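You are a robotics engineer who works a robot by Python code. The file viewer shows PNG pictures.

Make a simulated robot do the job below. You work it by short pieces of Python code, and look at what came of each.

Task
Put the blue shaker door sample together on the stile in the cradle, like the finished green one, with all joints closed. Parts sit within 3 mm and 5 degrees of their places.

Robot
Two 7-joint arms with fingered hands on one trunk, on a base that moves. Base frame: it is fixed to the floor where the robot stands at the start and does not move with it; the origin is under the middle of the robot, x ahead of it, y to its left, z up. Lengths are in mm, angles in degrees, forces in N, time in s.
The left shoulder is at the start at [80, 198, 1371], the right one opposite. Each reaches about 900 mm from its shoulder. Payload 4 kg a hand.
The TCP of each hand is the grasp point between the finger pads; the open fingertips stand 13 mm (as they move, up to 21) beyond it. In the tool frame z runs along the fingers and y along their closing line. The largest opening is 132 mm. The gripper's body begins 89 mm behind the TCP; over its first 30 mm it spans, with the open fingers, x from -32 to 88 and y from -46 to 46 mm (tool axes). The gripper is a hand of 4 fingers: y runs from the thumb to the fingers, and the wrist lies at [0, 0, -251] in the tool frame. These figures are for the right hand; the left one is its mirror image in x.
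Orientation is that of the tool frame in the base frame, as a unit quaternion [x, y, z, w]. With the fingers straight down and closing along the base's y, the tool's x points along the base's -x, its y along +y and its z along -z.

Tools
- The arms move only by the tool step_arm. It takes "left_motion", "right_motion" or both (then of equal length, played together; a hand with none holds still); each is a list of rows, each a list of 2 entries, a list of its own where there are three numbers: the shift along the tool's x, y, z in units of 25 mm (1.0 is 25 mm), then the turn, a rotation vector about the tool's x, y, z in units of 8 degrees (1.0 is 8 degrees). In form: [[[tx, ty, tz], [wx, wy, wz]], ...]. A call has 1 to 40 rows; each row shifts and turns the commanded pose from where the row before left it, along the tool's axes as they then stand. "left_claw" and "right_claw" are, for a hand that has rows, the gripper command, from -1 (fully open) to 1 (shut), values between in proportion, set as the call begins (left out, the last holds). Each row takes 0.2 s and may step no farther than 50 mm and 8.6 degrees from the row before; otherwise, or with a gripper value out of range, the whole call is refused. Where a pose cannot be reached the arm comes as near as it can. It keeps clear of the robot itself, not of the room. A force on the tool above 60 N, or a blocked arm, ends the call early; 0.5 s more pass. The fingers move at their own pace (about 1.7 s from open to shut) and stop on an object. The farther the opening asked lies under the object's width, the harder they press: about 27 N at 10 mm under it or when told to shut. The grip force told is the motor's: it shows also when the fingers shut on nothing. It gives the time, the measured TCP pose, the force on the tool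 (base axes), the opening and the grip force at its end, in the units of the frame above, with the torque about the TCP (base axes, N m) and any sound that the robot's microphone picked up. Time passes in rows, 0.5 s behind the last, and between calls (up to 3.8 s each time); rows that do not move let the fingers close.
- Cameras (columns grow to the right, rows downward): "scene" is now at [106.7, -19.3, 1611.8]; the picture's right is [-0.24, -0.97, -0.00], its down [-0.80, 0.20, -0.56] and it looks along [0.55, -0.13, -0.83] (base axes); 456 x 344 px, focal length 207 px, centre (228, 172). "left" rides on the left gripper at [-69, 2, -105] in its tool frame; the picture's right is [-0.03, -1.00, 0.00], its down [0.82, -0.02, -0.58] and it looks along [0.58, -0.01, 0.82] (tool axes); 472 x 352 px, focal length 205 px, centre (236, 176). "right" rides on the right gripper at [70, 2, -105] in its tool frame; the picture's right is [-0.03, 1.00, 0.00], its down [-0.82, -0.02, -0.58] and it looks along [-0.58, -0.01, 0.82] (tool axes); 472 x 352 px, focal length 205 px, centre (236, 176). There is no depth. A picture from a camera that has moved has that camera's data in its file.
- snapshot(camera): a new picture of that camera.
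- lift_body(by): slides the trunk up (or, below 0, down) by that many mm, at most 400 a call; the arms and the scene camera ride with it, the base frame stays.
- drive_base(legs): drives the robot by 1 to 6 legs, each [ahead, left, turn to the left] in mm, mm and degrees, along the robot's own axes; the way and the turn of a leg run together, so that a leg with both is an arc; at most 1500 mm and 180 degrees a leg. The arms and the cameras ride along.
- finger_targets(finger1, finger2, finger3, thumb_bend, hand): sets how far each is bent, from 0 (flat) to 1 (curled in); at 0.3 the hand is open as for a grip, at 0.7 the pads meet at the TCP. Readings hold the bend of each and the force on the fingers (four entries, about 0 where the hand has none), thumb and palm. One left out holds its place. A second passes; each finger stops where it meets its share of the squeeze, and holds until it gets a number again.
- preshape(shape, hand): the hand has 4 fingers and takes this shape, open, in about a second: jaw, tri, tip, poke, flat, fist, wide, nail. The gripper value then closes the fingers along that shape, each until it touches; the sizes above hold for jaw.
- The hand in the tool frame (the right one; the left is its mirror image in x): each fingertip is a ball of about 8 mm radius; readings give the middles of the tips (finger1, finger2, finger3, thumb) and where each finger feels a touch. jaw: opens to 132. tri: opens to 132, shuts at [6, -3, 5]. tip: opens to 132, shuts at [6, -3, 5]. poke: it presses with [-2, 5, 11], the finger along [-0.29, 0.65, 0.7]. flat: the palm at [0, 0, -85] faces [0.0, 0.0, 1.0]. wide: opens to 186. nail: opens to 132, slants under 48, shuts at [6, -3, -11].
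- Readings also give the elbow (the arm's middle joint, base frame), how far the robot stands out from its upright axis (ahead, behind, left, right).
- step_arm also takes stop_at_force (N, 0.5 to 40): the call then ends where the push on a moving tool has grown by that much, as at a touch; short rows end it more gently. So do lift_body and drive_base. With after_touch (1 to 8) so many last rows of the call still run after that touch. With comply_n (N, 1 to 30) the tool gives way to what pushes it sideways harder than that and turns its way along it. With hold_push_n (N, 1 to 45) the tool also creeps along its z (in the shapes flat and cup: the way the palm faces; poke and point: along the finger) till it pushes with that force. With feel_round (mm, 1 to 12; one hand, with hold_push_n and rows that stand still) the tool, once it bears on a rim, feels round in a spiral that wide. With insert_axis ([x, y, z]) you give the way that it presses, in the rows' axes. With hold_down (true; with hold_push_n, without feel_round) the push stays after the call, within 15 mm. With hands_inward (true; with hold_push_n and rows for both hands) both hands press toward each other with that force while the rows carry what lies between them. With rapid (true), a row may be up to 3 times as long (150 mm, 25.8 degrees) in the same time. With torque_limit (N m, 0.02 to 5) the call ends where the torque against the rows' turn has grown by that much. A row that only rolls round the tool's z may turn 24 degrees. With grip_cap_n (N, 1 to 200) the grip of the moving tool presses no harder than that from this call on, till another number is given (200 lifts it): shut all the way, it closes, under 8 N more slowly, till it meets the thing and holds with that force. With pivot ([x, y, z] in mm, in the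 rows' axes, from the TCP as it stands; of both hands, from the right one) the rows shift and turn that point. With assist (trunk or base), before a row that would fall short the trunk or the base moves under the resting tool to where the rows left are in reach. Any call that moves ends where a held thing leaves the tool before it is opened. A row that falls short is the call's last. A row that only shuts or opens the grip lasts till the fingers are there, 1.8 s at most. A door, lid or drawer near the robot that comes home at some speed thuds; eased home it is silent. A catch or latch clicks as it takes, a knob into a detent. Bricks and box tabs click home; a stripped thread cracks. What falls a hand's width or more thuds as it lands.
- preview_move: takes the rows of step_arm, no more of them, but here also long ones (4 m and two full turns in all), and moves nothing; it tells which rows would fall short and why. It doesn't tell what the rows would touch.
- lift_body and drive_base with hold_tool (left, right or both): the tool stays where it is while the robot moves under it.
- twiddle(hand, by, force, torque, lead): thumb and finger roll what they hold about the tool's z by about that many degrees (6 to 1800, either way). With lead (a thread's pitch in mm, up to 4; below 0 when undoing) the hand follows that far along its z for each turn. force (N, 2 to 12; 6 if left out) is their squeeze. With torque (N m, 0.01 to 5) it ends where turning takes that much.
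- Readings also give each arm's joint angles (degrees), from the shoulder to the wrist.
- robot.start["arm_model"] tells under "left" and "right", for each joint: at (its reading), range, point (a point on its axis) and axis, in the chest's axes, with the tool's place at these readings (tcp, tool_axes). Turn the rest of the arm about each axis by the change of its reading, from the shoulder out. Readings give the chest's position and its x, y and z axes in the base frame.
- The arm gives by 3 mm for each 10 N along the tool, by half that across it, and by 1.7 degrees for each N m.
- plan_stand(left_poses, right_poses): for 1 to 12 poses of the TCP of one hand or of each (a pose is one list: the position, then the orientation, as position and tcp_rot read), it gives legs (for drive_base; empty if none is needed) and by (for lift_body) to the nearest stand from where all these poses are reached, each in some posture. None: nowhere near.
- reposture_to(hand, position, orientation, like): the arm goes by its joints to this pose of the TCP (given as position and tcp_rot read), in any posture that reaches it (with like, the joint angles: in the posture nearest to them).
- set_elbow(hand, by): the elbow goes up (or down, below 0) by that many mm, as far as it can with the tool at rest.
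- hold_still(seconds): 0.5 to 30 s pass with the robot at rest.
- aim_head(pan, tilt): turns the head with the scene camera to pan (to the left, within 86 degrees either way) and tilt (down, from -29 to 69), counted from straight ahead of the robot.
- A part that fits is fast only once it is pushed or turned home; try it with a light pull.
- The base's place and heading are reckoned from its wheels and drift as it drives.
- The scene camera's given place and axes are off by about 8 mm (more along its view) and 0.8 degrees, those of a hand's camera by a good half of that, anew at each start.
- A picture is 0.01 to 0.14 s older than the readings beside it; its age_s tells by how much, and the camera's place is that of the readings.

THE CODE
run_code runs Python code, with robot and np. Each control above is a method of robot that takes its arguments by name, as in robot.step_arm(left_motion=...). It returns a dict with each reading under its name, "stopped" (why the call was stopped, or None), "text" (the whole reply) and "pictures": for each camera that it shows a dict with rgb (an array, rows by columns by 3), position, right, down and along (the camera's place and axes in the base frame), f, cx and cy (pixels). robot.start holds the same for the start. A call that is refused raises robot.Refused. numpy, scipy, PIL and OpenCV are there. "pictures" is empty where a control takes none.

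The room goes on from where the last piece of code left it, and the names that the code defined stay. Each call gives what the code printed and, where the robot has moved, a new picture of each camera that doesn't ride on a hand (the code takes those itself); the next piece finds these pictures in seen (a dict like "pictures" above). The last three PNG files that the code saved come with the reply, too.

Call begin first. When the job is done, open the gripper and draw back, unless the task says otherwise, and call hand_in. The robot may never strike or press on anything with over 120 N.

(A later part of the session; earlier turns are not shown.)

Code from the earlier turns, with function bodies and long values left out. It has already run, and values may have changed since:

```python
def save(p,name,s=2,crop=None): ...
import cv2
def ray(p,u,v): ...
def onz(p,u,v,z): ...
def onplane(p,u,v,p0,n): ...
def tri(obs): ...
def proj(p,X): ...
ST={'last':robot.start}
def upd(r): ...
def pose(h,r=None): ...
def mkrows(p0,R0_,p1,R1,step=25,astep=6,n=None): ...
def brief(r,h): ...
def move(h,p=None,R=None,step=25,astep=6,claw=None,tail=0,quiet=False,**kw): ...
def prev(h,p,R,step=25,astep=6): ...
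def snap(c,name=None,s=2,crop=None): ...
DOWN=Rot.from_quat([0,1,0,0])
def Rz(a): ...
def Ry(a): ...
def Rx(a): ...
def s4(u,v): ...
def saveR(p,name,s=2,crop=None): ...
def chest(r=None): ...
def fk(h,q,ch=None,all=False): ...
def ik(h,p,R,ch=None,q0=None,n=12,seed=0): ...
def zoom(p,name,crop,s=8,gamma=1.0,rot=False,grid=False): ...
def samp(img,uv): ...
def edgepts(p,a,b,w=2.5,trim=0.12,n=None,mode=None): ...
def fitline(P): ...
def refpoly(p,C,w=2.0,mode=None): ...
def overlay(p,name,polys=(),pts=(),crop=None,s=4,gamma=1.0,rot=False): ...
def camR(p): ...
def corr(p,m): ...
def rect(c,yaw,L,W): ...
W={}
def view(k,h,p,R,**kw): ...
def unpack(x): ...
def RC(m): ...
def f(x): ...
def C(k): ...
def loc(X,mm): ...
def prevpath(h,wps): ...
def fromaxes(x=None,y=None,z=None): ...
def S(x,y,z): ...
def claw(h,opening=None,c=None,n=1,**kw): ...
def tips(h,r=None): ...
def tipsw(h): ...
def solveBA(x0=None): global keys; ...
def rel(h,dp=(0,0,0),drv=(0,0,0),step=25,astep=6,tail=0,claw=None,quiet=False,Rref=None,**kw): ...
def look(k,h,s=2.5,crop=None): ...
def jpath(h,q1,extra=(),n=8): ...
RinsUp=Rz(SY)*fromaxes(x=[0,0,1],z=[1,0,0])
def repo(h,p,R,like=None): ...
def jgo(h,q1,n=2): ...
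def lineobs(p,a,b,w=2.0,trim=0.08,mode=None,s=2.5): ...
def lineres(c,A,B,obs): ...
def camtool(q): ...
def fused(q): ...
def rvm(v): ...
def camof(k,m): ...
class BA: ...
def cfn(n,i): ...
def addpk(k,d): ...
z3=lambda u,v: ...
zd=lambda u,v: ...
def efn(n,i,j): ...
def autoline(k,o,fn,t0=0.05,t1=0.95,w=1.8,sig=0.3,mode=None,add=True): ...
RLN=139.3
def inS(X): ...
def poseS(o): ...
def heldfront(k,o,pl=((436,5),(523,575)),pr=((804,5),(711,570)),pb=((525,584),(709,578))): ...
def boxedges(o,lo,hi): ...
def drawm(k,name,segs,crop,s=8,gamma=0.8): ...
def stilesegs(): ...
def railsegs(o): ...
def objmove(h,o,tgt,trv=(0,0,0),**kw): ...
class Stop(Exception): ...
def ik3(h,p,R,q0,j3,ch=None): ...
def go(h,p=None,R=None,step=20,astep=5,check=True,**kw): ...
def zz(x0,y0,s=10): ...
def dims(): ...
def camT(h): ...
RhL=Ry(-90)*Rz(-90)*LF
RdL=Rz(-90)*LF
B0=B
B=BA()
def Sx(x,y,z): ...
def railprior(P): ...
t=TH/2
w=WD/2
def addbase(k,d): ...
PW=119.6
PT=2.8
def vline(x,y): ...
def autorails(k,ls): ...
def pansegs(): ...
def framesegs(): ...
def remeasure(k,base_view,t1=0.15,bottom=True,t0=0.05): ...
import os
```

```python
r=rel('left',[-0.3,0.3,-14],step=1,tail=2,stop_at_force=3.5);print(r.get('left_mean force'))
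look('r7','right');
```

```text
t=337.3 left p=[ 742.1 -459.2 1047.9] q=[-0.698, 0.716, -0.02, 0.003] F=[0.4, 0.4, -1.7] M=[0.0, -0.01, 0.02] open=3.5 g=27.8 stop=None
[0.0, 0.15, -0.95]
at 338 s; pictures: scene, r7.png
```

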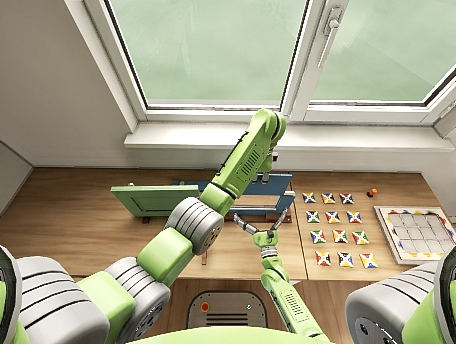

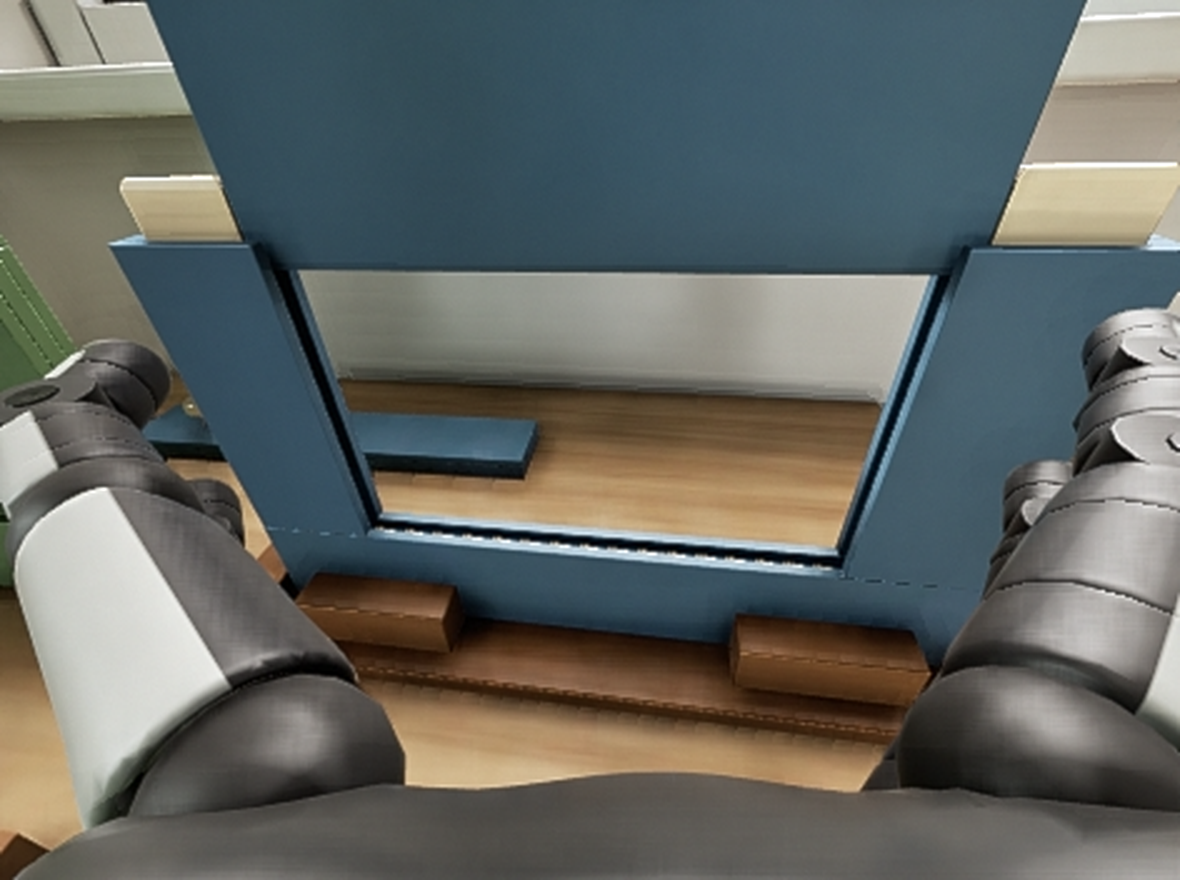

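```python
for i in range(3):
    r=rel('left',[0,0,-40],step=3,tail=3,stop_at_force=6);print(r.get('left_mean force'))
    if r['stopped']:break
    F=np.array(r['left_mean force'])
    if np.abs(F[:2]).max()>1.2: rel('left',[np.clip(F[0]*0.3,-1,1),np.clip(F[1]*0.3,-1,1),0],tail=1)
look('r8','right');
```

```text
t=341.4 left p=[ 741.3 -459.4 1008.4] q=[-0.698, 0.716, -0.02, 0.003] F=[-0.7, -0.2, -1.9] M=[-0.02, 0.0, 0.0] open=3.5 g=27.2 stop=None
[0.02, 0.3, -1.44]
t=345.0 left p=[ 742.  -459.2  966.6] q=[-0.698, 0.716, -0.019, 0.004] F=[0.0, -0.2, -0.6] M=[0.05, 0.04, 0.0] open=3.5 g=26.9 stop=None
[0.1, 0.05, -1.32]
t=348.6 left p=[ 740.9 -457.2  925.7] q=[-0.698, 0.716, -0.019, 0.004] F=[-0.5, -1.4, -0.9] M=[0.0, 0.04, 0.04] open=3.5 g=26.9 stop=None
[-0.03, -0.94, -1.15]
at 349 s; pictures: scene, r8.png
```

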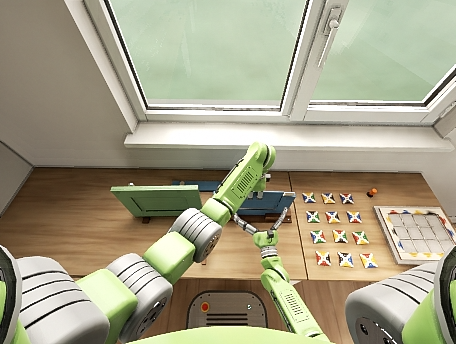

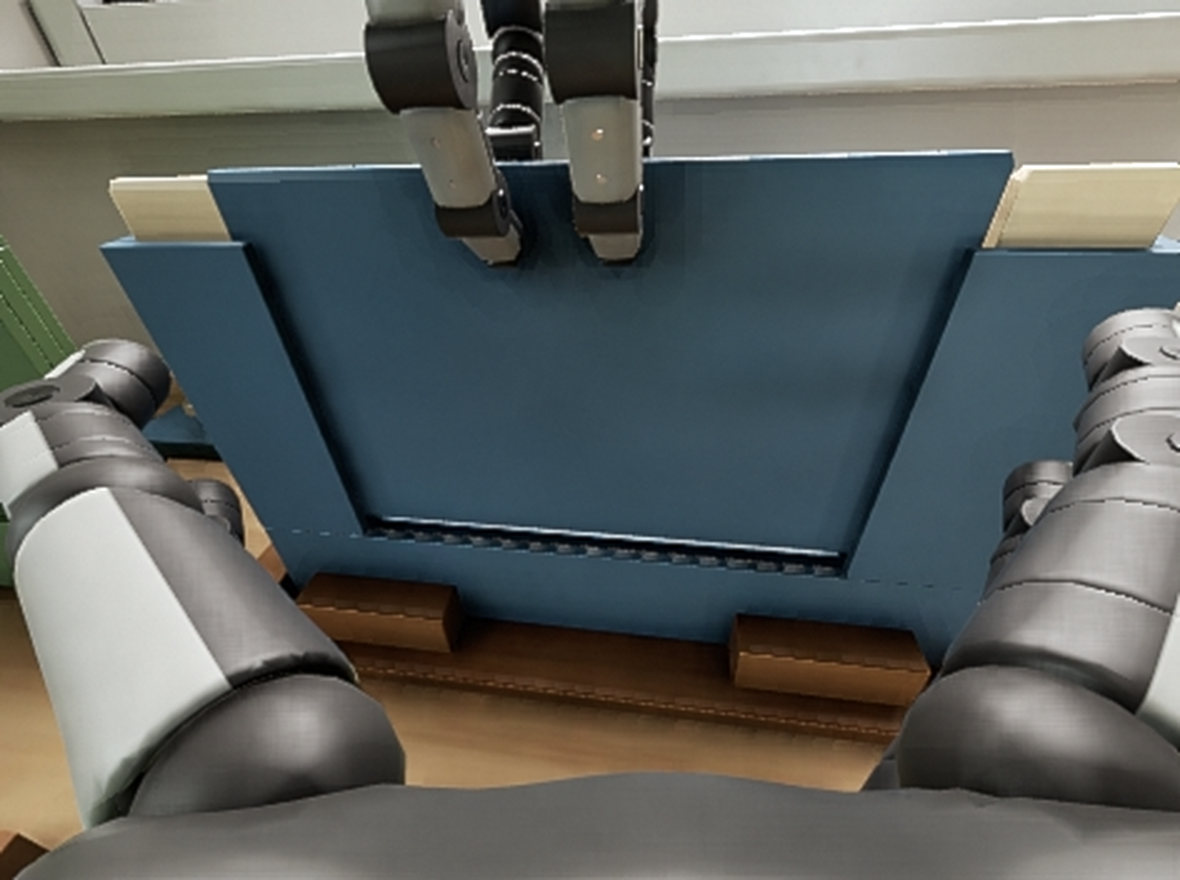

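```python
rel('left',[1.2,-2.3,0],step=1,tail=2)
r=rel('left',[0,0,-22],step=1,tail=3,stop_at_force=6);print(r.get('left_mean force'))
look('r9','right');print(ST['last']['left_mean force'],inS(pose('left')[0]))
```

```text
t=350.2 left p=[ 741.7 -460.6  926.2] q=[-0.698, 0.716, -0.019, 0.004] F=[0.3, 0.2, -0.3] M=[0.05, 0.06, 0.01] open=3.4 g=27.0 stop=None
t=354.9 left p=[ 742.5 -459.5  910.6] q=[-0.698, 0.716, -0.018, 0.003] F=[-0.5, -0.5, -0.6] M=[0.03, 0.08, 0.03] open=3.5 g=27.0 stop=stopped in row 21 (left hand): the force on the tool changed by as much as was asked; the commanded pose now lies on the row's line, as far along as the tool got
None
[-0.18, -0.1, 0.19] [ -0.2   5.1 131.4]
at 355 s; pictures: scene, r9.png
```

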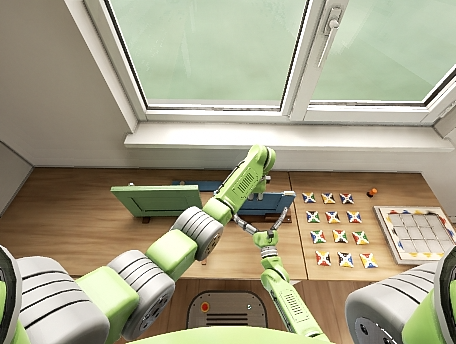

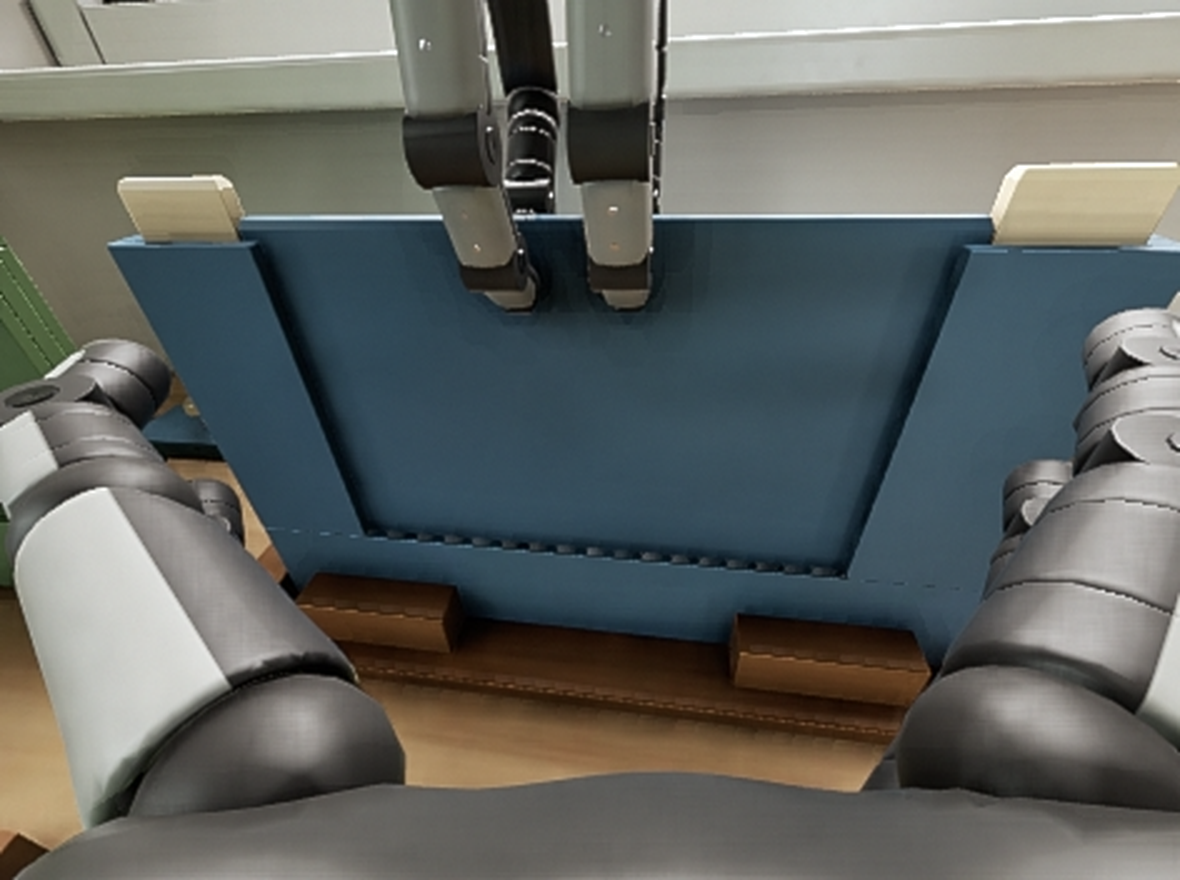

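```python
rel('left',[0,-0.7,0],tail=1)
r=claw('left',40,n=2);brief(r,'left')
rel('left',[0,0,100],step=12)
look('r10','right')
go('left',[620,-330,1040],RdL)
print(B0.P['st2'],B0.P['d_st2'],B.P['stile']-B0.P['stile'])
```

```text
t=355.9 left p=[ 742.4 -460.   910.6] q=[-0.698, 0.716, -0.019, 0.004] F=[-0.8, 0.9, -0.7] M=[0.03, 0.1, 0.04] open=3.5 g=26.9 stop=None
t=357.5 left p=[ 743.6 -462.6  910.8] q=[-0.698, 0.716, -0.02, 0.005] F=[-0.5, 0.0, 0.2] M=[0.0, 0.02, -0.01] open=40.2 g=0.1 stop=None
t=359.8 left p=[ 742.3 -460.6 1009.7] q=[-0.698, 0.716, -0.02, 0.005] F=[1.0, -0.2, 0.6] M=[0.03, 0.0, -0.01] open=40.2 g=0.0 stop=None
t=362.9 left p=[ 621.4 -331.5 1040. ] q=[0.708, -0.706, -0.001, 0.001] F=[0.1, 0.8, -0.3] M=[-0.01, -0.02, 0.0] open=40.3 g=0.1 stop=None
   j [-29.6, -30.1, 81.9, 62.1, 117.3, 151.0, -33.0] elbow [365.6, -181.7, 1203.7]
[ 894.6 -225.1  729.2   -0.5] [338.2  56.6] [ 1.  -0.8 -0.  -0.1]
at 363 s; pictures: scene, r10.png
```

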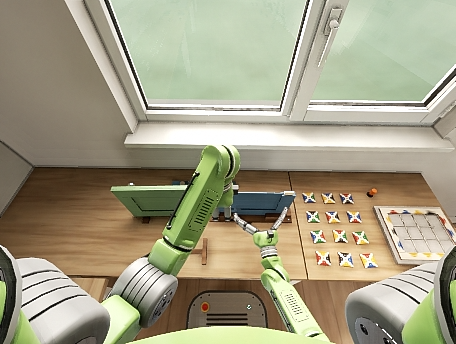

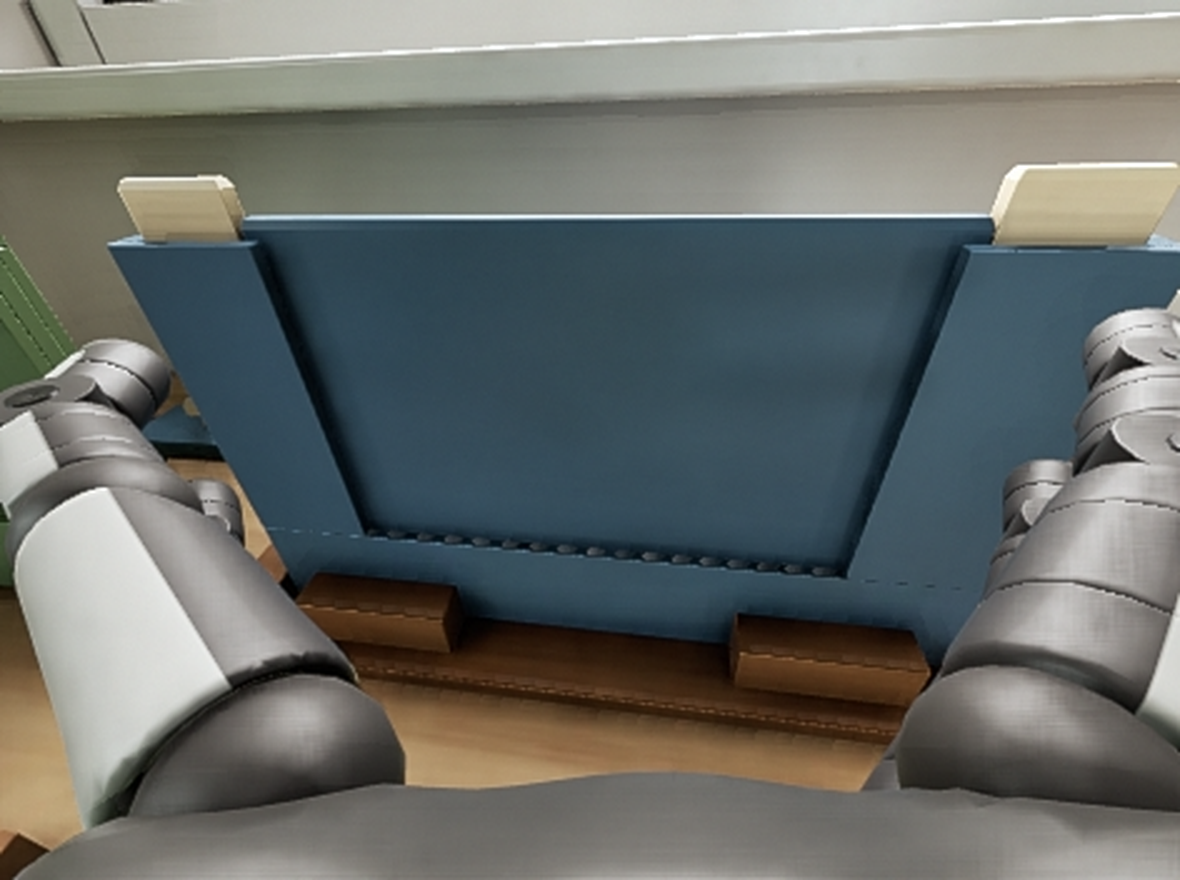

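```python
upd(robot.preshape(shape='jaw',hand='right'));claw('right',80)
go('left',[640,-100,1010],RdL)
print(prev('left',[520,130,990],Rz(40)*RdL))
RdR=Rz(90)*DOWN
cp,cR=chest()
for bx,by,cz in((350,-200,1400),(350,-200,1425),(330,-200,1380),(380,-200,1425)):
    ch=(np.array([bx+3,by,cz]),np.eye(3))
    for P in([895,-262,726],[895,-262,1020]):
        for q in [q for q in ik('right',P,RdR,ch=ch,n=6) if q[5]>0][:2]:
            pts=fk('right',q,ch,all=True)[2];a=(741-pts[3][0])/(pts[5][0]-pts[3][0])
            print(bx,by,cz,P,q.round(0).tolist(),'elbow',pts[3].round(0),'at door',(pts[3]+a*(pts[5]-pts[3])).round(0))
print(prevpath('right',[([670,-380,880],RinsUp,4),([670,-380,880],Ry(-90)*RdR,10),([645,-480,880],Ry(-45)*RdR,8),([620,-480,880],RdR,8)]))
```

```text
t=369.9 left p=[ 640.4  -99.4 1010.9] q=[0.708, -0.706, -0.001, 0.001] F=[0.7, 0.6, 0.3] M=[-0.02, -0.01, -0.01] open=40.3 g=0.0 stop=None
   j [8.5, -38.0, 82.6, 64.5, 125.6, 140.5, -62.8] elbow [342.6, -144.7, 1197.3]
every row is in reach
left fingertips at the last pose, as now bent (base frame): [[488.0, 126.0, 985.0], [511.0, 99.0, 985.0], [554.0, 135.0, 985.0], [531.0, 162.0, 985.0]]
350 -200 1400 [895, -262, 726] [-16.0, 38.0, -4.0, 28.0, 160.0, 73.0, -4.0] elbow [ 651. -333. 1151.] at door [ 741. -307. 1087.]
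350 -200 1400 [895, -262, 1020] [-16.0, 6.0, 60.0, 45.0, 123.0, 144.0, -40.0] elbow [ 609. -345. 1197.] at door [ 741. -307. 1232.]
350 -200 1425 [895, -262, 1020] [-16.0, 10.0, 45.0, 57.0, 122.0, 146.0, -42.0] elbow [ 610. -345. 1191.] at door [ 741. -307. 1228.]
330 -200 1380 [895, -262, 726] [-16.0, 43.0, -5.0, 26.0, 159.0, 75.0, -5.0] elbow [ 648. -331. 1146.] at door [ 741. -305. 1082.]
330 -200 1380 [895, -262, 1020] [-16.0, 11.0, 63.0, 36.0, 125.0, 141.0, -39.0] elbow [ 606. -343. 1203.] at door [ 741. -305. 1235.]
380 -200 1425 [895, -262, 726] [-17.0, 32.0, -1.0, 31.0, 160.0, 72.0, -3.0] elbow [ 656. -336. 1155.] at door [ 741. -310. 1092.]
380 -200 1425 [895, -262, 1020] [-17.0, -4.0, 65.0, 47.0, 127.0, 139.0, -36.0] elbow [ 608. -351. 1208.] at door [ 741. -310. 1237.]
[4, 14, 22, 30]
every row is in reach
right fingertips at the last pose, as now bent (base frame): [[573.0, -498.0, 875.0], [573.0, -462.0, 875.0], [669.0, -462.0, 875.0], [669.0, -499.0, 875.0]]
at 370 s; pictures: scene
```

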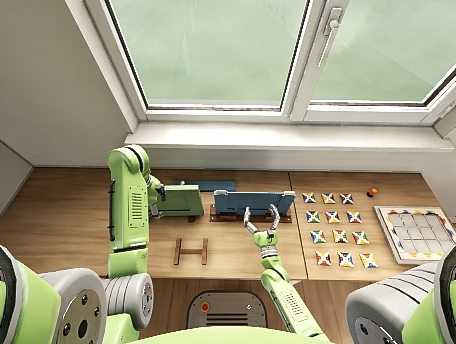

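```python
go('left',[520,130,1000],Rz(40)*RdL)
go('right',[670,-380,880],RinsUp)
go('right',[670,-380,880],Ry(-90)*RdR,astep=7)
go('right',[645,-480,880],Ry(-45)*RdR)
go('right',[620,-480,900],RdR)
go('right',[640,-480,1030],RdR)
```

```text
t=373.1 left p=[521.9 129.  998.7] q=[0.905, -0.425, 0.002, -0.003] F=[1.1, 0.0, -0.6] M=[0.02, 0.0, 0.0] open=40.3 g=0.0 stop=None
   j [52.3, -33.9, 78.8, 63.4, 127.7, 138.0, -65.3] elbow [332.5, -110.3, 1193.2]
t=374.8 right p=[ 671.7 -378.   880.3] q=[0.708, -0.005, 0.706, 0.008] F=[-0.4, 1.0, 0.0] M=[-0.01, -0.01, 0.03] open=79.3 g=0.1 stop=None
   j [-55.8, -10.9, 1.4, 64.5, 48.8, 74.7, 18.7] elbow [291.6, -564.6, 1085.9]
t=378.4 right p=[ 670.3 -382.9  879.7] q=[-0.498, 0.499, -0.499, 0.503] F=[0.3, -0.5, -0.4] M=[0.01, -0.03, 0.01] open=79.3 g=0.0 stop=None
   j [-54.8, -10.2, -1.8, 66.5, 47.0, 73.3, 111.2] elbow [286.6, -570.6, 1088.1]
t=380.8 right p=[ 646.4 -481.4  879.5] q=[-0.653, 0.653, -0.271, 0.271] F=[0.6, 0.6, 0.3] M=[-0.01, -0.04, 0.05] open=79.3 g=0.0 stop=None
   j [-22.0, -43.0, 27.5, 98.9, 143.9, 50.0, 20.2] elbow [190.8, -593.7, 1127.7]
t=383.2 right p=[ 617.7 -477.9  900.9] q=[-0.706, 0.709, 0.001, -0.002] F=[0.3, -0.3, 0.4] M=[-0.02, 0.04, 0.02] open=79.3 g=0.0 stop=None
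   j [-12.0, -30.0, 52.8, 77.0, 136.4, 124.6, -31.4] elbow [318.5, -541.3, 1136.3]
t=385.0 right p=[ 639.4 -482.2 1029.8] q=[-0.706, 0.709, 0.0, -0.002] F=[-0.3, -0.7, 0.6] M=[0.02, 0.0, 0.06] open=79.3 g=0.1 stop=None
   j [-10.8, -34.8, 79.8, 68.8, 117.0, 151.3, -51.9] elbow [351.9, -536.0, 1191.6]
at 385 s; pictures: scene
```

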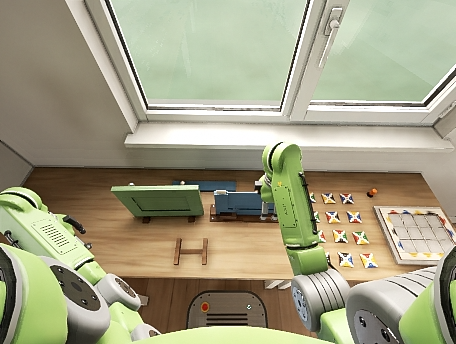

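```python
r=upd(robot.drive_base(legs=[[0,150,0],[125,0,0]]));brief(r,'left');brief(r,'right');print(r['robot x, y, heading'],r['chest position'])
go('right',[880,-290,1030],RdR,tail=1);look('t1','right')
print(prev('right',[893,-265,850],RdR));
```

```text
t=388.1 left p=[652.4 281.1 999.4] q=[0.904, -0.428, 0.001, -0.003] F=[0.2, 0.4, -0.8] M=[0.02, 0.03, 0.01] open=40.3 g=0.0 stop=None
t=388.1 right p=[ 770.2 -329.4 1029.3] q=[-0.705, 0.709, 0.0, -0.002] F=[-0.2, 0.8, -0.3] M=[0.01, -0.02, -0.01] open=79.3 g=0.0 stop=None
[355.0, -196.1, -0.1] [357.5, -195.9, 1422.8]
t=390.0 right p=[ 879.  -289.9 1031.3] q=[-0.705, 0.709, 0.0, -0.001] F=[0.4, 0.8, -0.1] M=[-0.01, -0.03, -0.03] open=79.3 g=0.0 stop=None
   j [-13.2, -2.5, 64.3, 48.8, 123.5, 143.2, -43.0] elbow [586.9, -357.8, 1212.2]
every row is in reach
right fingertips at the last pose, as now bent (base frame): [[846.0, -283.0, 845.0], [845.0, -247.0, 845.0], [941.0, -247.0, 845.0], [942.0, -284.0, 845.0]]
at 390 s; pictures: scene, t1.png
```

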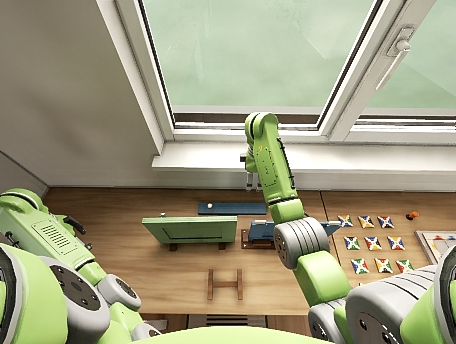

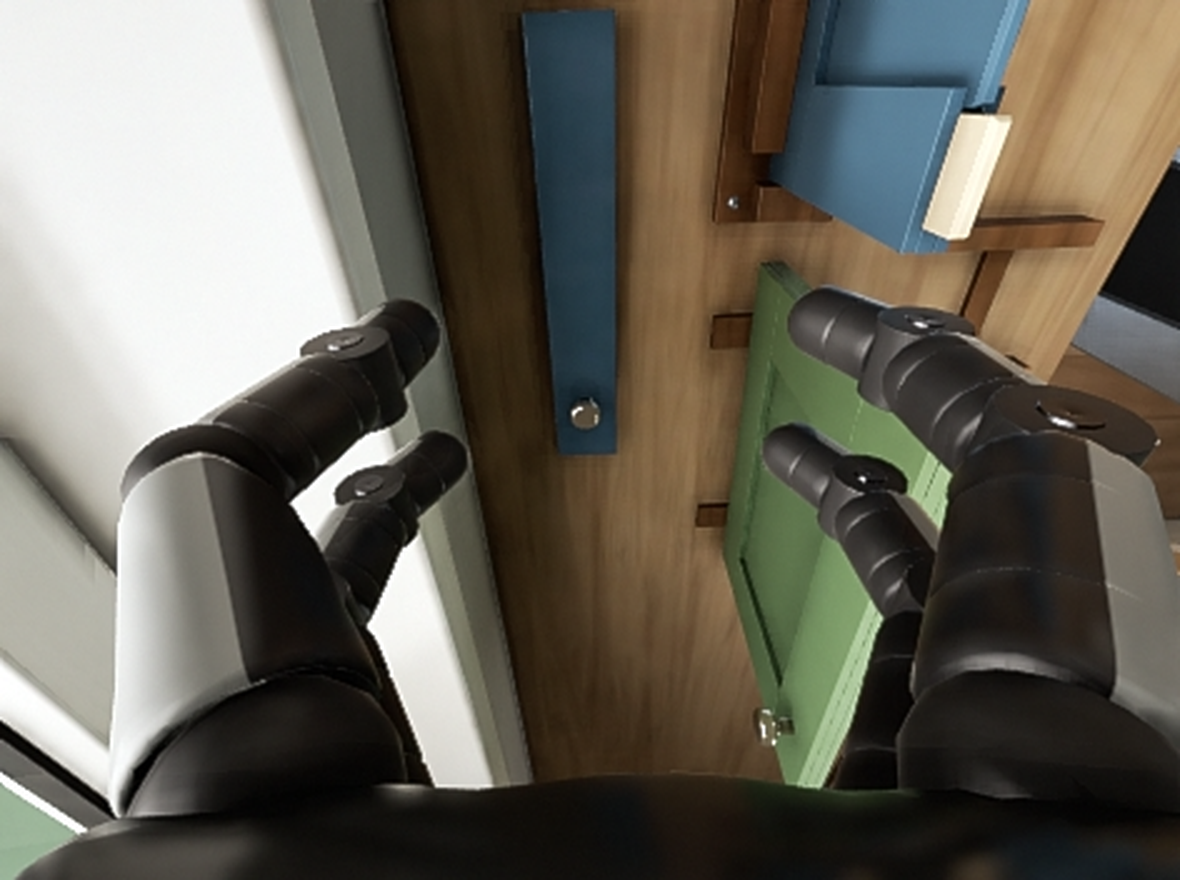

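```python
B1=B
B=BA()
for n in('m_right','m_left'):B.par(n,B1.P[n],[.5]*3+[.1]*3)
B.par('d_st2',[339.4,56.6],0.3);B.par('st2',[895,-226,729.2,-0.5],[20,20,0.5,2])
c=refpoly(W['t1'],np.array([(613,10),(616,453),(559,453),(522,13)])/2.5,mode=[-0.7,0,0.7])
for i in range(4):B.pt('t1','st2',cfn('st2',i),c[i],sc=1)
B.solve(free=['st2','v_t1'])
print('sill',onz(B.cam('t1'),270/2.5,5/2.5,965),onz(B.cam('t1'),490/2.5,780/2.5,965),'wall',onz(B.cam('t1'),388/2.5,5/2.5,711))
x=B.P['st2'];RdR=Rz(90+x[3])*DOWN;g=B.X('st2',[0,-36,0]);print(g)
r=go('right',[g[0]-5,g[1],880],RdR,step=12,stop_at_force=8)
r=upd(robot.lift_body(by=-55));brief(r,'right');brief(r,'left')
look('t2','right');
```

```text
cost 0.8 18 10
st2 [896.67, -222.05, 729.29, -0.31] [0.92, 0.85, 0.48, 0.19]
sill [ 965.3 -375.1  965. ] [976.7  82.1 965. ] wall [1011.1 -400.6  711. ]
[ 896.5 -258.   729.3]
t=397.1 right p=[ 891.5 -258.   879.3] q=[-0.707, 0.707, 0.0, 0.0] F=[0.3, -0.3, 0.0] M=[0.01, 0.01, -0.04] open=79.3 g=0.1 stop=None
   j [-16.6, 9.8, 33.4, 47.9, 144.1, 110.7, -19.4] elbow [592.5, -344.9, 1165.1]
t=398.4 right p=[ 891.5 -257.4  825.9] q=[0.707, -0.707, 0.002, -0.001] F=[-0.3, 0.2, -0.6] M=[-0.01, 0.04, 0.0] open=79.3 g=0.1 stop=None
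t=398.4 left p=[651.9 281.8 944.7] q=[0.904, -0.427, 0.001, -0.002] F=[-0.1, 0.5, -0.3] M=[0.0, -0.01, 0.0] open=40.3 g=0.0 stop=None
at 399 s; pictures: scene, t2.png
```

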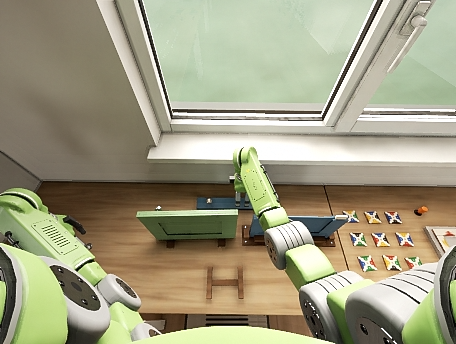

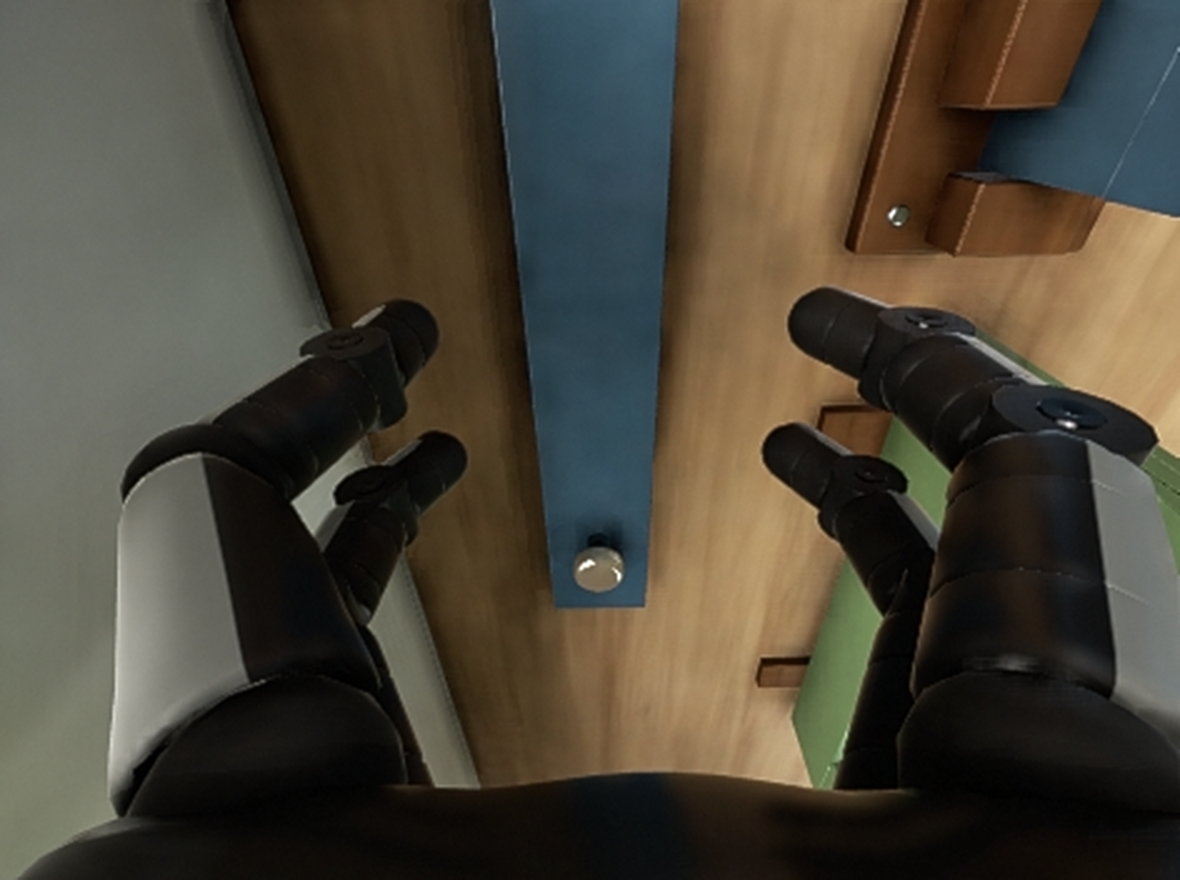

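```python
sc=seen['scene'];print('wrist outer',onz(sc,243,147.5,1085),onz(sc,243,147.5,1110),'sill edge',onz(sc,243,162,965),fk('right',ST['last']['right_joint angles'],all=True)[2][5])
B.ln('t2','st2',efn('st2',0,1),lineobs(W['t2'],(679,5),(644,600),mode=[-0.7,0,0.7]))
B.ln('t2','st2',efn('st2',3,2),lineobs(W['t2'],(492,5),(555,600),mode=[-0.7,0,0.7]))
B.ln('t2','st2',efn('st2',1,2),lineobs(W['t2'],(558,606),(641,606),mode=[-0.7,0,0.7]))
B.solve(free=['st2','v_t1','v_t2'],show=['st2','v_t2'])
zoom(sc,'a.png',(200,130,330,280),6)
```

```text
wrist outer [ 931.4 -246.  1085. ] [ 909.3 -243.6 1110. ] sill edge [ 962.  -254.5  965. ] [ 888.  -257.7 1076.1]
cost 3.0 30 16
st2 [896.75, -222.44, 729.46, -0.26] [0.53, 0.71, 0.42, 0.09]
v_t2 [0.06, -0.0, 0.29, -0.02, -0.0, 0.01] [0.47, 0.47, 0.52, 0.06, 0.07, 0.07]
at 399 s; pictures: a.png
```

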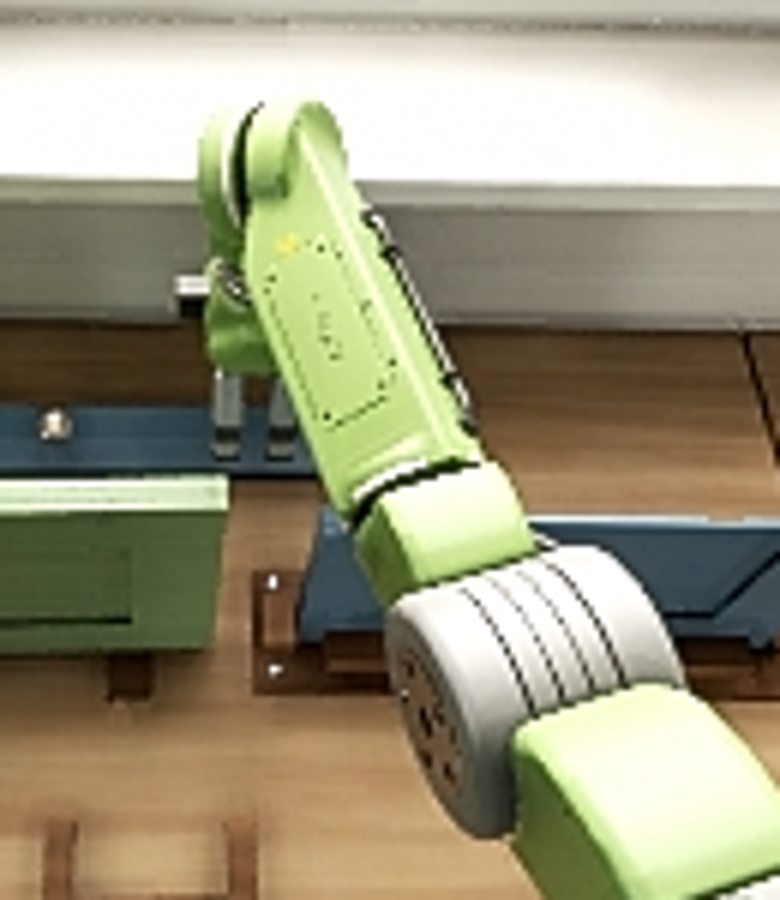

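```python
x=B.P['st2'];RdR=Rz(90+x[3])*DOWN;g=B.X('st2',[0,-34,0])
r=go('right',[g[0],g[1],745],RdR,step=6,stop_at_force=6,tail=1)
e=pose('right')[0]-[g[0],g[1],745];print(e)
r=rel('right',[-e[0]*0.5,0,-27],step=2,stop_at_force=3);print(tipsw('right'),r['right_joint angles'])
assert r['stopped'] and abs(pose('right')[0][2]-725)<3
rel('right',[0,0,0.6])
r=claw('right',c=1,n=3,grip_cap_n=200);brief(r,'right');print(r['right_finger forces'],tips('right').tolist(),r.get('right_touch'))
look('t3','right',2)
r=rel('right',[0,0,25],step=4,tail=3);print(r['right_finger forces'],tips('right').tolist(),r.get('right_touch'),r.get('right_mean force'))
look('t4','right',2);
```

```text
t=402.7 right p=[ 895.8 -255.9  744. ] q=[0.707, -0.707, 0.001, -0.001] F=[0.5, 0.0, 0.3] M=[-0.02, -0.03, -0.02] open=79.3 g=0.0 stop=None
   j [-16.6, 21.0, 17.3, 37.8, 153.2, 90.6, -10.2] elbow [616.2, -339.0, 1103.1]
[-0.8  0.5 -1. ]
t=405.7 right p=[ 898.1 -256.6  724.1] q=[0.707, -0.707, 0.001, -0.001] F=[0.3, 0.6, 0.6] M=[0.0, 0.01, -0.01] open=79.3 g=0.0 stop=stopped in row 12 (right hand): the force on the tool changed by as much as was asked; the commanded pose now lies on the row's line, as far along as the tool got
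[[ 850.2 -275.1  718.8]
 [ 850.7 -237.7  718.8]
 [ 946.4 -238.6  719.2]
 [ 945.8 -275.7  719.4]] [-16.5, 25.7, 12.1, 33.7, 155.6, 84.5, -8.0]
t=406.0 right p=[ 897.  -257.4  724.9] q=[0.707, -0.707, 0.001, -0.001] F=[-0.4, -0.3, 0.5] M=[0.01, 0.02, -0.01] open=79.3 g=0.0 stop=None
t=408.8 right p=[ 896.7 -255.9  725.6] q=[0.707, -0.707, 0.001, -0.001] F=[0.6, 0.1, -0.7] M=[-0.08, 0.0, -0.03] open=49.3 g=27.6 stop=None
[28.1, 27.8, 27.3, 0.0, 27.0, 0.0] [[18.4, 33.5, 4.7], [-18.4, 32.5, 4.9], [-17.4, -31.2, 4.3], [18.7, -31.4, 3.4]] [[18.4, 29.1, 5.8], [-19.2, 29.1, 4.1], [-18.3, -27.9, 4.2], [19.0, -27.8, 1.5]]
t=411.4 right p=[ 895.7 -257.3  750.5] q=[-0.704, 0.71, 0.001, 0.003] F=[0.3, 0.3, -2.8] M=[-0.1, 0.0, -0.01] open=49.3 g=27.2 stop=None
[28.4, 28.1, 27.2, 0.0, 27.3, 0.0] [[18.4, 33.5, 4.7], [-18.4, 32.5, 4.9], [-17.4, -31.2, 4.3], [18.7, -31.4, 3.4]] [[17.8, 28.7, 5.2], [-18.4, 28.8, 3.7], [-18.7, -28.0, 4.2], [18.4, -27.4, 1.8]] [-0.37, 0.1, -2.3]
at 412 s; pictures: scene, t3.png, t4.png
```

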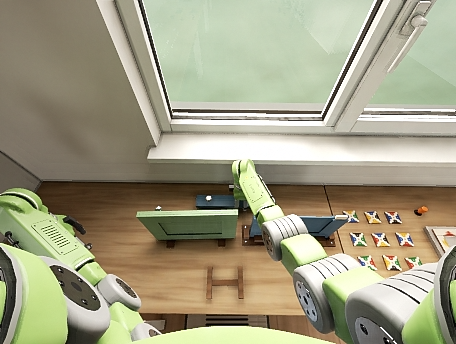

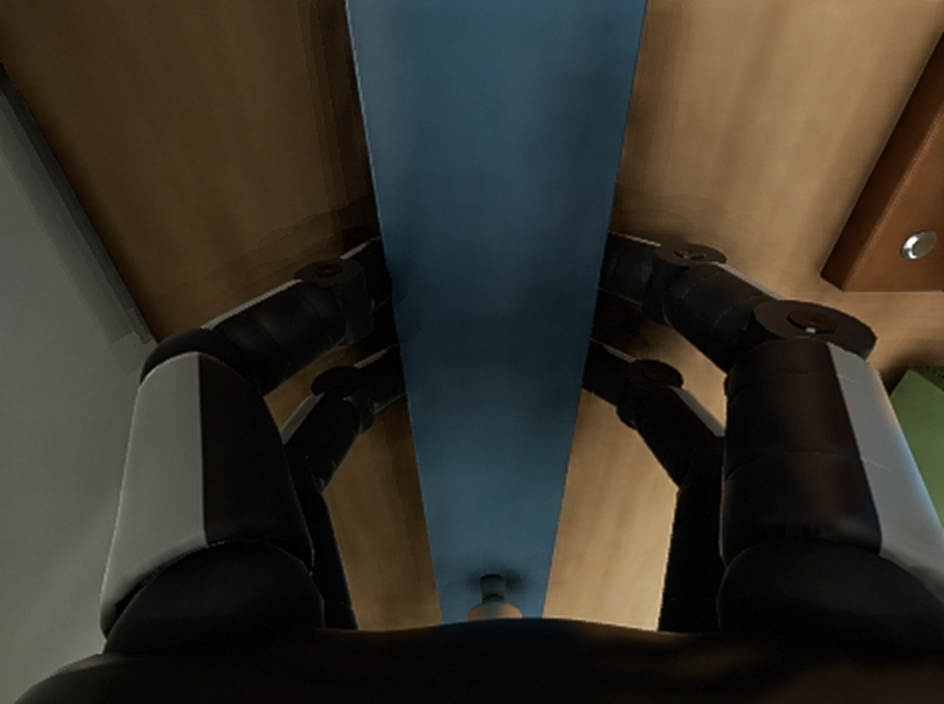

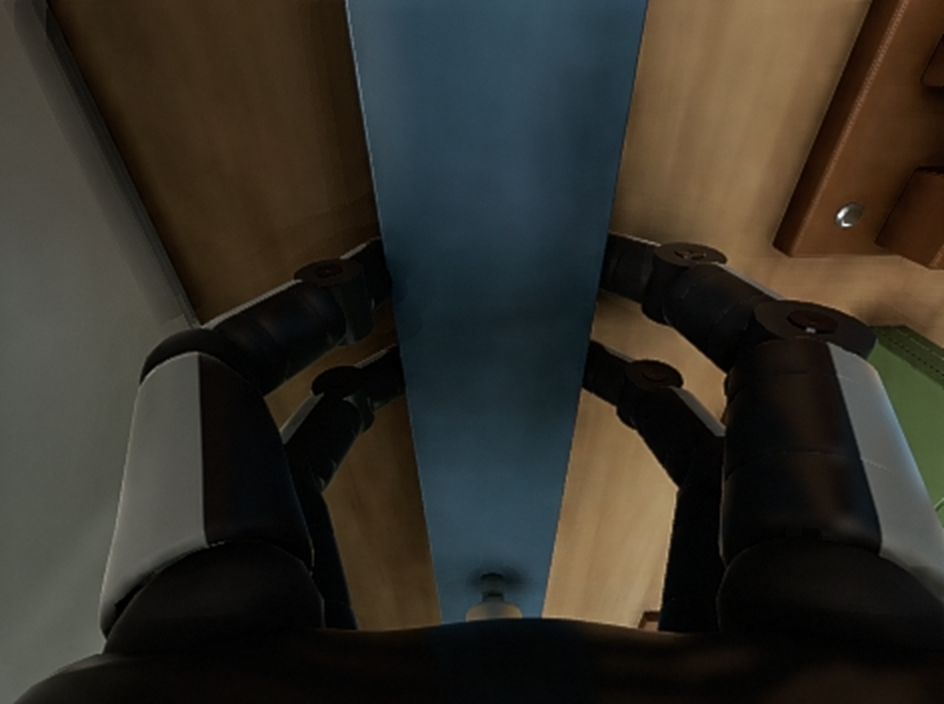

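```python
r=go('right',[885,-257,900],RdR,step=12)
r=upd(robot.lift_body(by=55));brief(r,'right')
r=go('right',[875,-257,1035],RdR,step=12);print(r.get('right_touch'))
r=upd(robot.drive_base(legs=[[-335,-70,0]]));brief(r,'left');brief(r,'right');print(r['robot x, y, heading'],r['chest position'],r.get('right_touch'))
r=upd(robot.lift_body(by=-130));brief(r,'right');brief(r,'left');print(r['left_joint angles'])
```

```text
t=415.1 right p=[ 886.8 -255.5  900.1] q=[0.707, -0.707, 0.002, -0.001] F=[-0.3, 0.4, -2.4] M=[-0.09, -0.02, 0.03] open=49.0 g=27.1 stop=None
   j [-17.1, 4.4, 45.8, 52.1, 134.4, 127.7, -28.5] elbow [589.7, -347.8, 1122.6]
t=416.4 right p=[ 887.  -255.   956.1] q=[0.707, -0.707, 0.001, -0.001] F=[-0.5, -0.8, -2.2] M=[-0.12, 0.02, -0.01] open=49.0 g=27.2 stop=None
t=418.8 right p=[ 874.3 -256.2 1034.3] q=[-0.704, 0.711, -0.001, -0.004] F=[-0.2, -0.5, -3.0] M=[-0.11, 0.0, -0.01] open=49.0 g=26.9 stop=None
   j [-17.3, -0.7, 62.9, 49.1, 121.9, 145.3, -40.2] elbow [588.4, -344.9, 1210.9]
[[18.2, 29.3, 5.0], [-17.5, 29.4, 3.8], [-18.0, -27.3, 3.5], [19.2, -28.0, 1.6]]
t=421.7 left p=[ 316.2  207.2 1000. ] q=[0.902, -0.432, 0.002, -0.003] F=[0.7, 0.2, -0.2] M=[0.01, -0.03, -0.03] open=40.3 g=0.1 stop=None
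t=421.7 right p=[ 534.2 -334.  1035.5] q=[-0.7, 0.714, 0.0, -0.002] F=[1.4, 0.1, -2.0] M=[-0.11, -0.04, 0.02] open=49.0 g=26.9 stop=None
[14.2, -267.4, -0.8] [15.1, -265.2, 1424.4] [[18.2, 28.9, 4.8], [-18.0, 29.8, 4.2], [-17.6, -27.5, 5.1], [19.1, -28.1, 2.2]]
t=423.8 right p=[ 535.  -333.1  906.5] q=[-0.7, 0.714, 0.0, -0.002] F=[0.4, -0.1, -2.3] M=[-0.09, -0.02, -0.01] open=49.0 g=27.1 stop=None
t=423.8 left p=[318.  206.9 869.2] q=[0.902, -0.432, 0.001, -0.003] F=[-0.5, 0.1, 0.7] M=[-0.03, -0.01, 0.03] open=40.3 g=0.1 stop=None
[52.4, -33.3, 77.2, 64.5, 127.7, 138.0, -65.4]
at 424 s; pictures: scene
```

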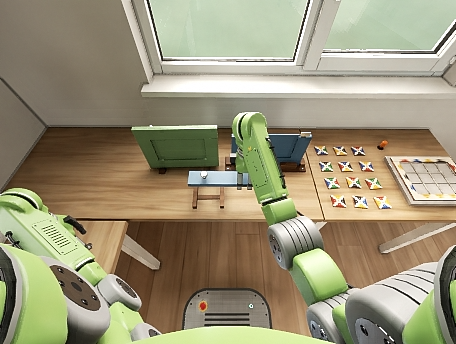

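```python
RdR=Rz(90)*DOWN
go('right',[555,-300,850],RdR,step=12,tail=1)
claw('left',46)
go('left',[380,20,860],RdL)
go('left',[390,-120,850],RdL)
go('left',[410,-150,845],Ry(-45)*RdL)
go('left',[455,-225,845],RhL,astep=4)
view('u1','left',[470,-228,880],RhL,step=10)
view('u2','left',[480,-230,845],RhL,step=10);look('u3','right');
```

```text
t=425.5 right p=[ 555.4 -298.1  847.3] q=[-0.706, 0.708, 0.002, 0.0] F=[0.3, 0.1, -2.2] M=[-0.1, 0.04, 0.03] open=48.8 g=26.6 stop=None
   j [-20.2, 9.6, 44.8, 49.5, 132.7, 130.8, -27.7] elbow [267.1, -403.6, 1063.0]
t=428.1 left p=[341.3 133.6 866.4] q=[0.84, -0.543, -0.002, 0.0] F=[-0.4, 0.2, 0.1] M=[0.0, -0.05, 0.03] open=46.2 g=0.1 stop=stopped in row 6 (left hand): the arm was blocked (arm near the robot's body); the commanded pose is now the measured one
   j [40.6, -40.6, 76.4, 74.4, 124.1, 142.3, -71.5] elbow [109.7, -60.6, 1046.9]
Traceback (most recent call last):
  File "code98", line 5, in <module>
    go('left',[380,20,860],RdL)
    ~~^^^^^^^^^^^^^^^^^^^^^^^^^
  File "code54", line 10, in go
    if r['stopped']:raise Stop(r['stopped'])
                    ^^^^^^^^^^^^^^^^^^^^^^^^
Stop: stopped in row 6 (left hand): the arm was blocked (arm near the robot's body); the commanded pose is now the measured one
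at 428 s; pictures: scene
```

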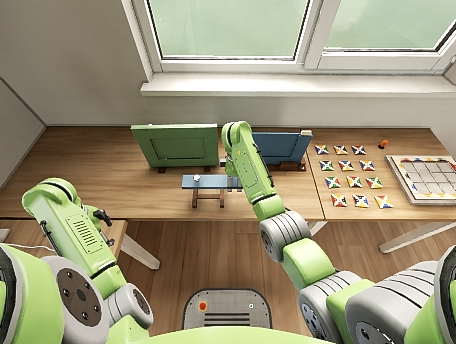

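```python
go('left',[370,133,830],None)
r=upd(robot.set_elbow(hand='left',by=-50));brief(r,'left');print(r['left_joint angles'],r['left_elbow'])
go('left',[410,20,820],RdL)
go('left',[410,-120,820],RdL)
go('left',[420,-150,830],Ry(-45)*RdL)
go('left',[455,-225,845],RhL,astep=4)
view('u1','left',[470,-228,880],RhL,step=10)
view('u2','left',[480,-230,843],RhL,step=10);look('u3','right');
```

```text
t=429.3 left p=[369.2 134.  830.5] q=[0.84, -0.543, -0.002, 0.0] F=[-0.4, -0.5, -0.5] M=[-0.03, -0.01, 0.01] open=46.2 g=0.0 stop=None
   j [37.4, -31.9, 66.7, 71.8, 129.1, 135.5, -63.2] elbow [123.9, -47.9, 1034.4]
t=430.3 left p=[368.9 134.  830.4] q=[0.84, -0.543, -0.002, -0.001] F=[0.0, -0.3, 0.0] M=[-0.01, -0.01, 0.0] open=46.2 g=0.1 stop=None
[37.4, -28.3, 61.5, 78.8, 121.3, 145.9, -71.1] [133.5, -44.5, 999.3]
t=432.3 left p=[411.1  21.5 818.9] q=[0.708, -0.707, -0.001, -0.002] F=[0.2, 0.1, -0.6] M=[-0.02, -0.03, 0.02] open=46.2 g=0.1 stop=None
   j [16.7, -31.0, 59.4, 81.4, 124.9, 141.4, -71.1] elbow [121.2, -66.1, 1004.1]
t=434.2 left p=[ 408.7 -122.3  822.8] q=[0.708, -0.707, -0.001, -0.002] F=[-0.4, -0.3, -0.2] M=[-0.01, 0.0, 0.02] open=46.2 g=0.1 stop=None
   j [-8.9, -31.1, 55.7, 86.3, 123.1, 143.8, -47.3] elbow [112.4, -71.2, 998.8]
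t=436.5 left p=[ 420.1 -149.3  829.4] q=[-0.653, 0.655, -0.272, 0.267] F=[-0.7, -0.6, 0.2] M=[-0.01, 0.0, -0.06] open=46.5 g=0.1 stop=None
   j [-27.7, -43.4, 22.4, 121.2, 138.0, 71.3, 12.4] elbow [-28.0, -3.8, 988.1]
t=439.4 left p=[ 456.  -225.   845.2] q=[-0.501, 0.498, -0.5, 0.501] F=[0.7, -0.2, 0.7] M=[0.0, 0.0, -0.02] open=46.5 g=0.0 stop=None
   j [-54.9, -23.4, 2.0, 95.2, 60.7, 67.3, 91.1] elbow [42.8, 8.1, 963.7]
t=440.9 left p=[ 470.6 -227.6  879.9] q=[0.502, -0.499, 0.499, -0.5] F=[-0.5, 1.0, 0.8] M=[0.0, -0.02, -0.04] open=46.5 g=0.1 stop=None
t=442.9 left p=[ 480.7 -231.1  842.5] q=[0.498, -0.502, 0.502, -0.498] F=[0.3, -1.0, 0.7] M=[0.03, 0.02, -0.01] open=46.5 g=0.1 stop=None
at 444 s; pictures: scene, u1.png, u2.png, u3.png
```

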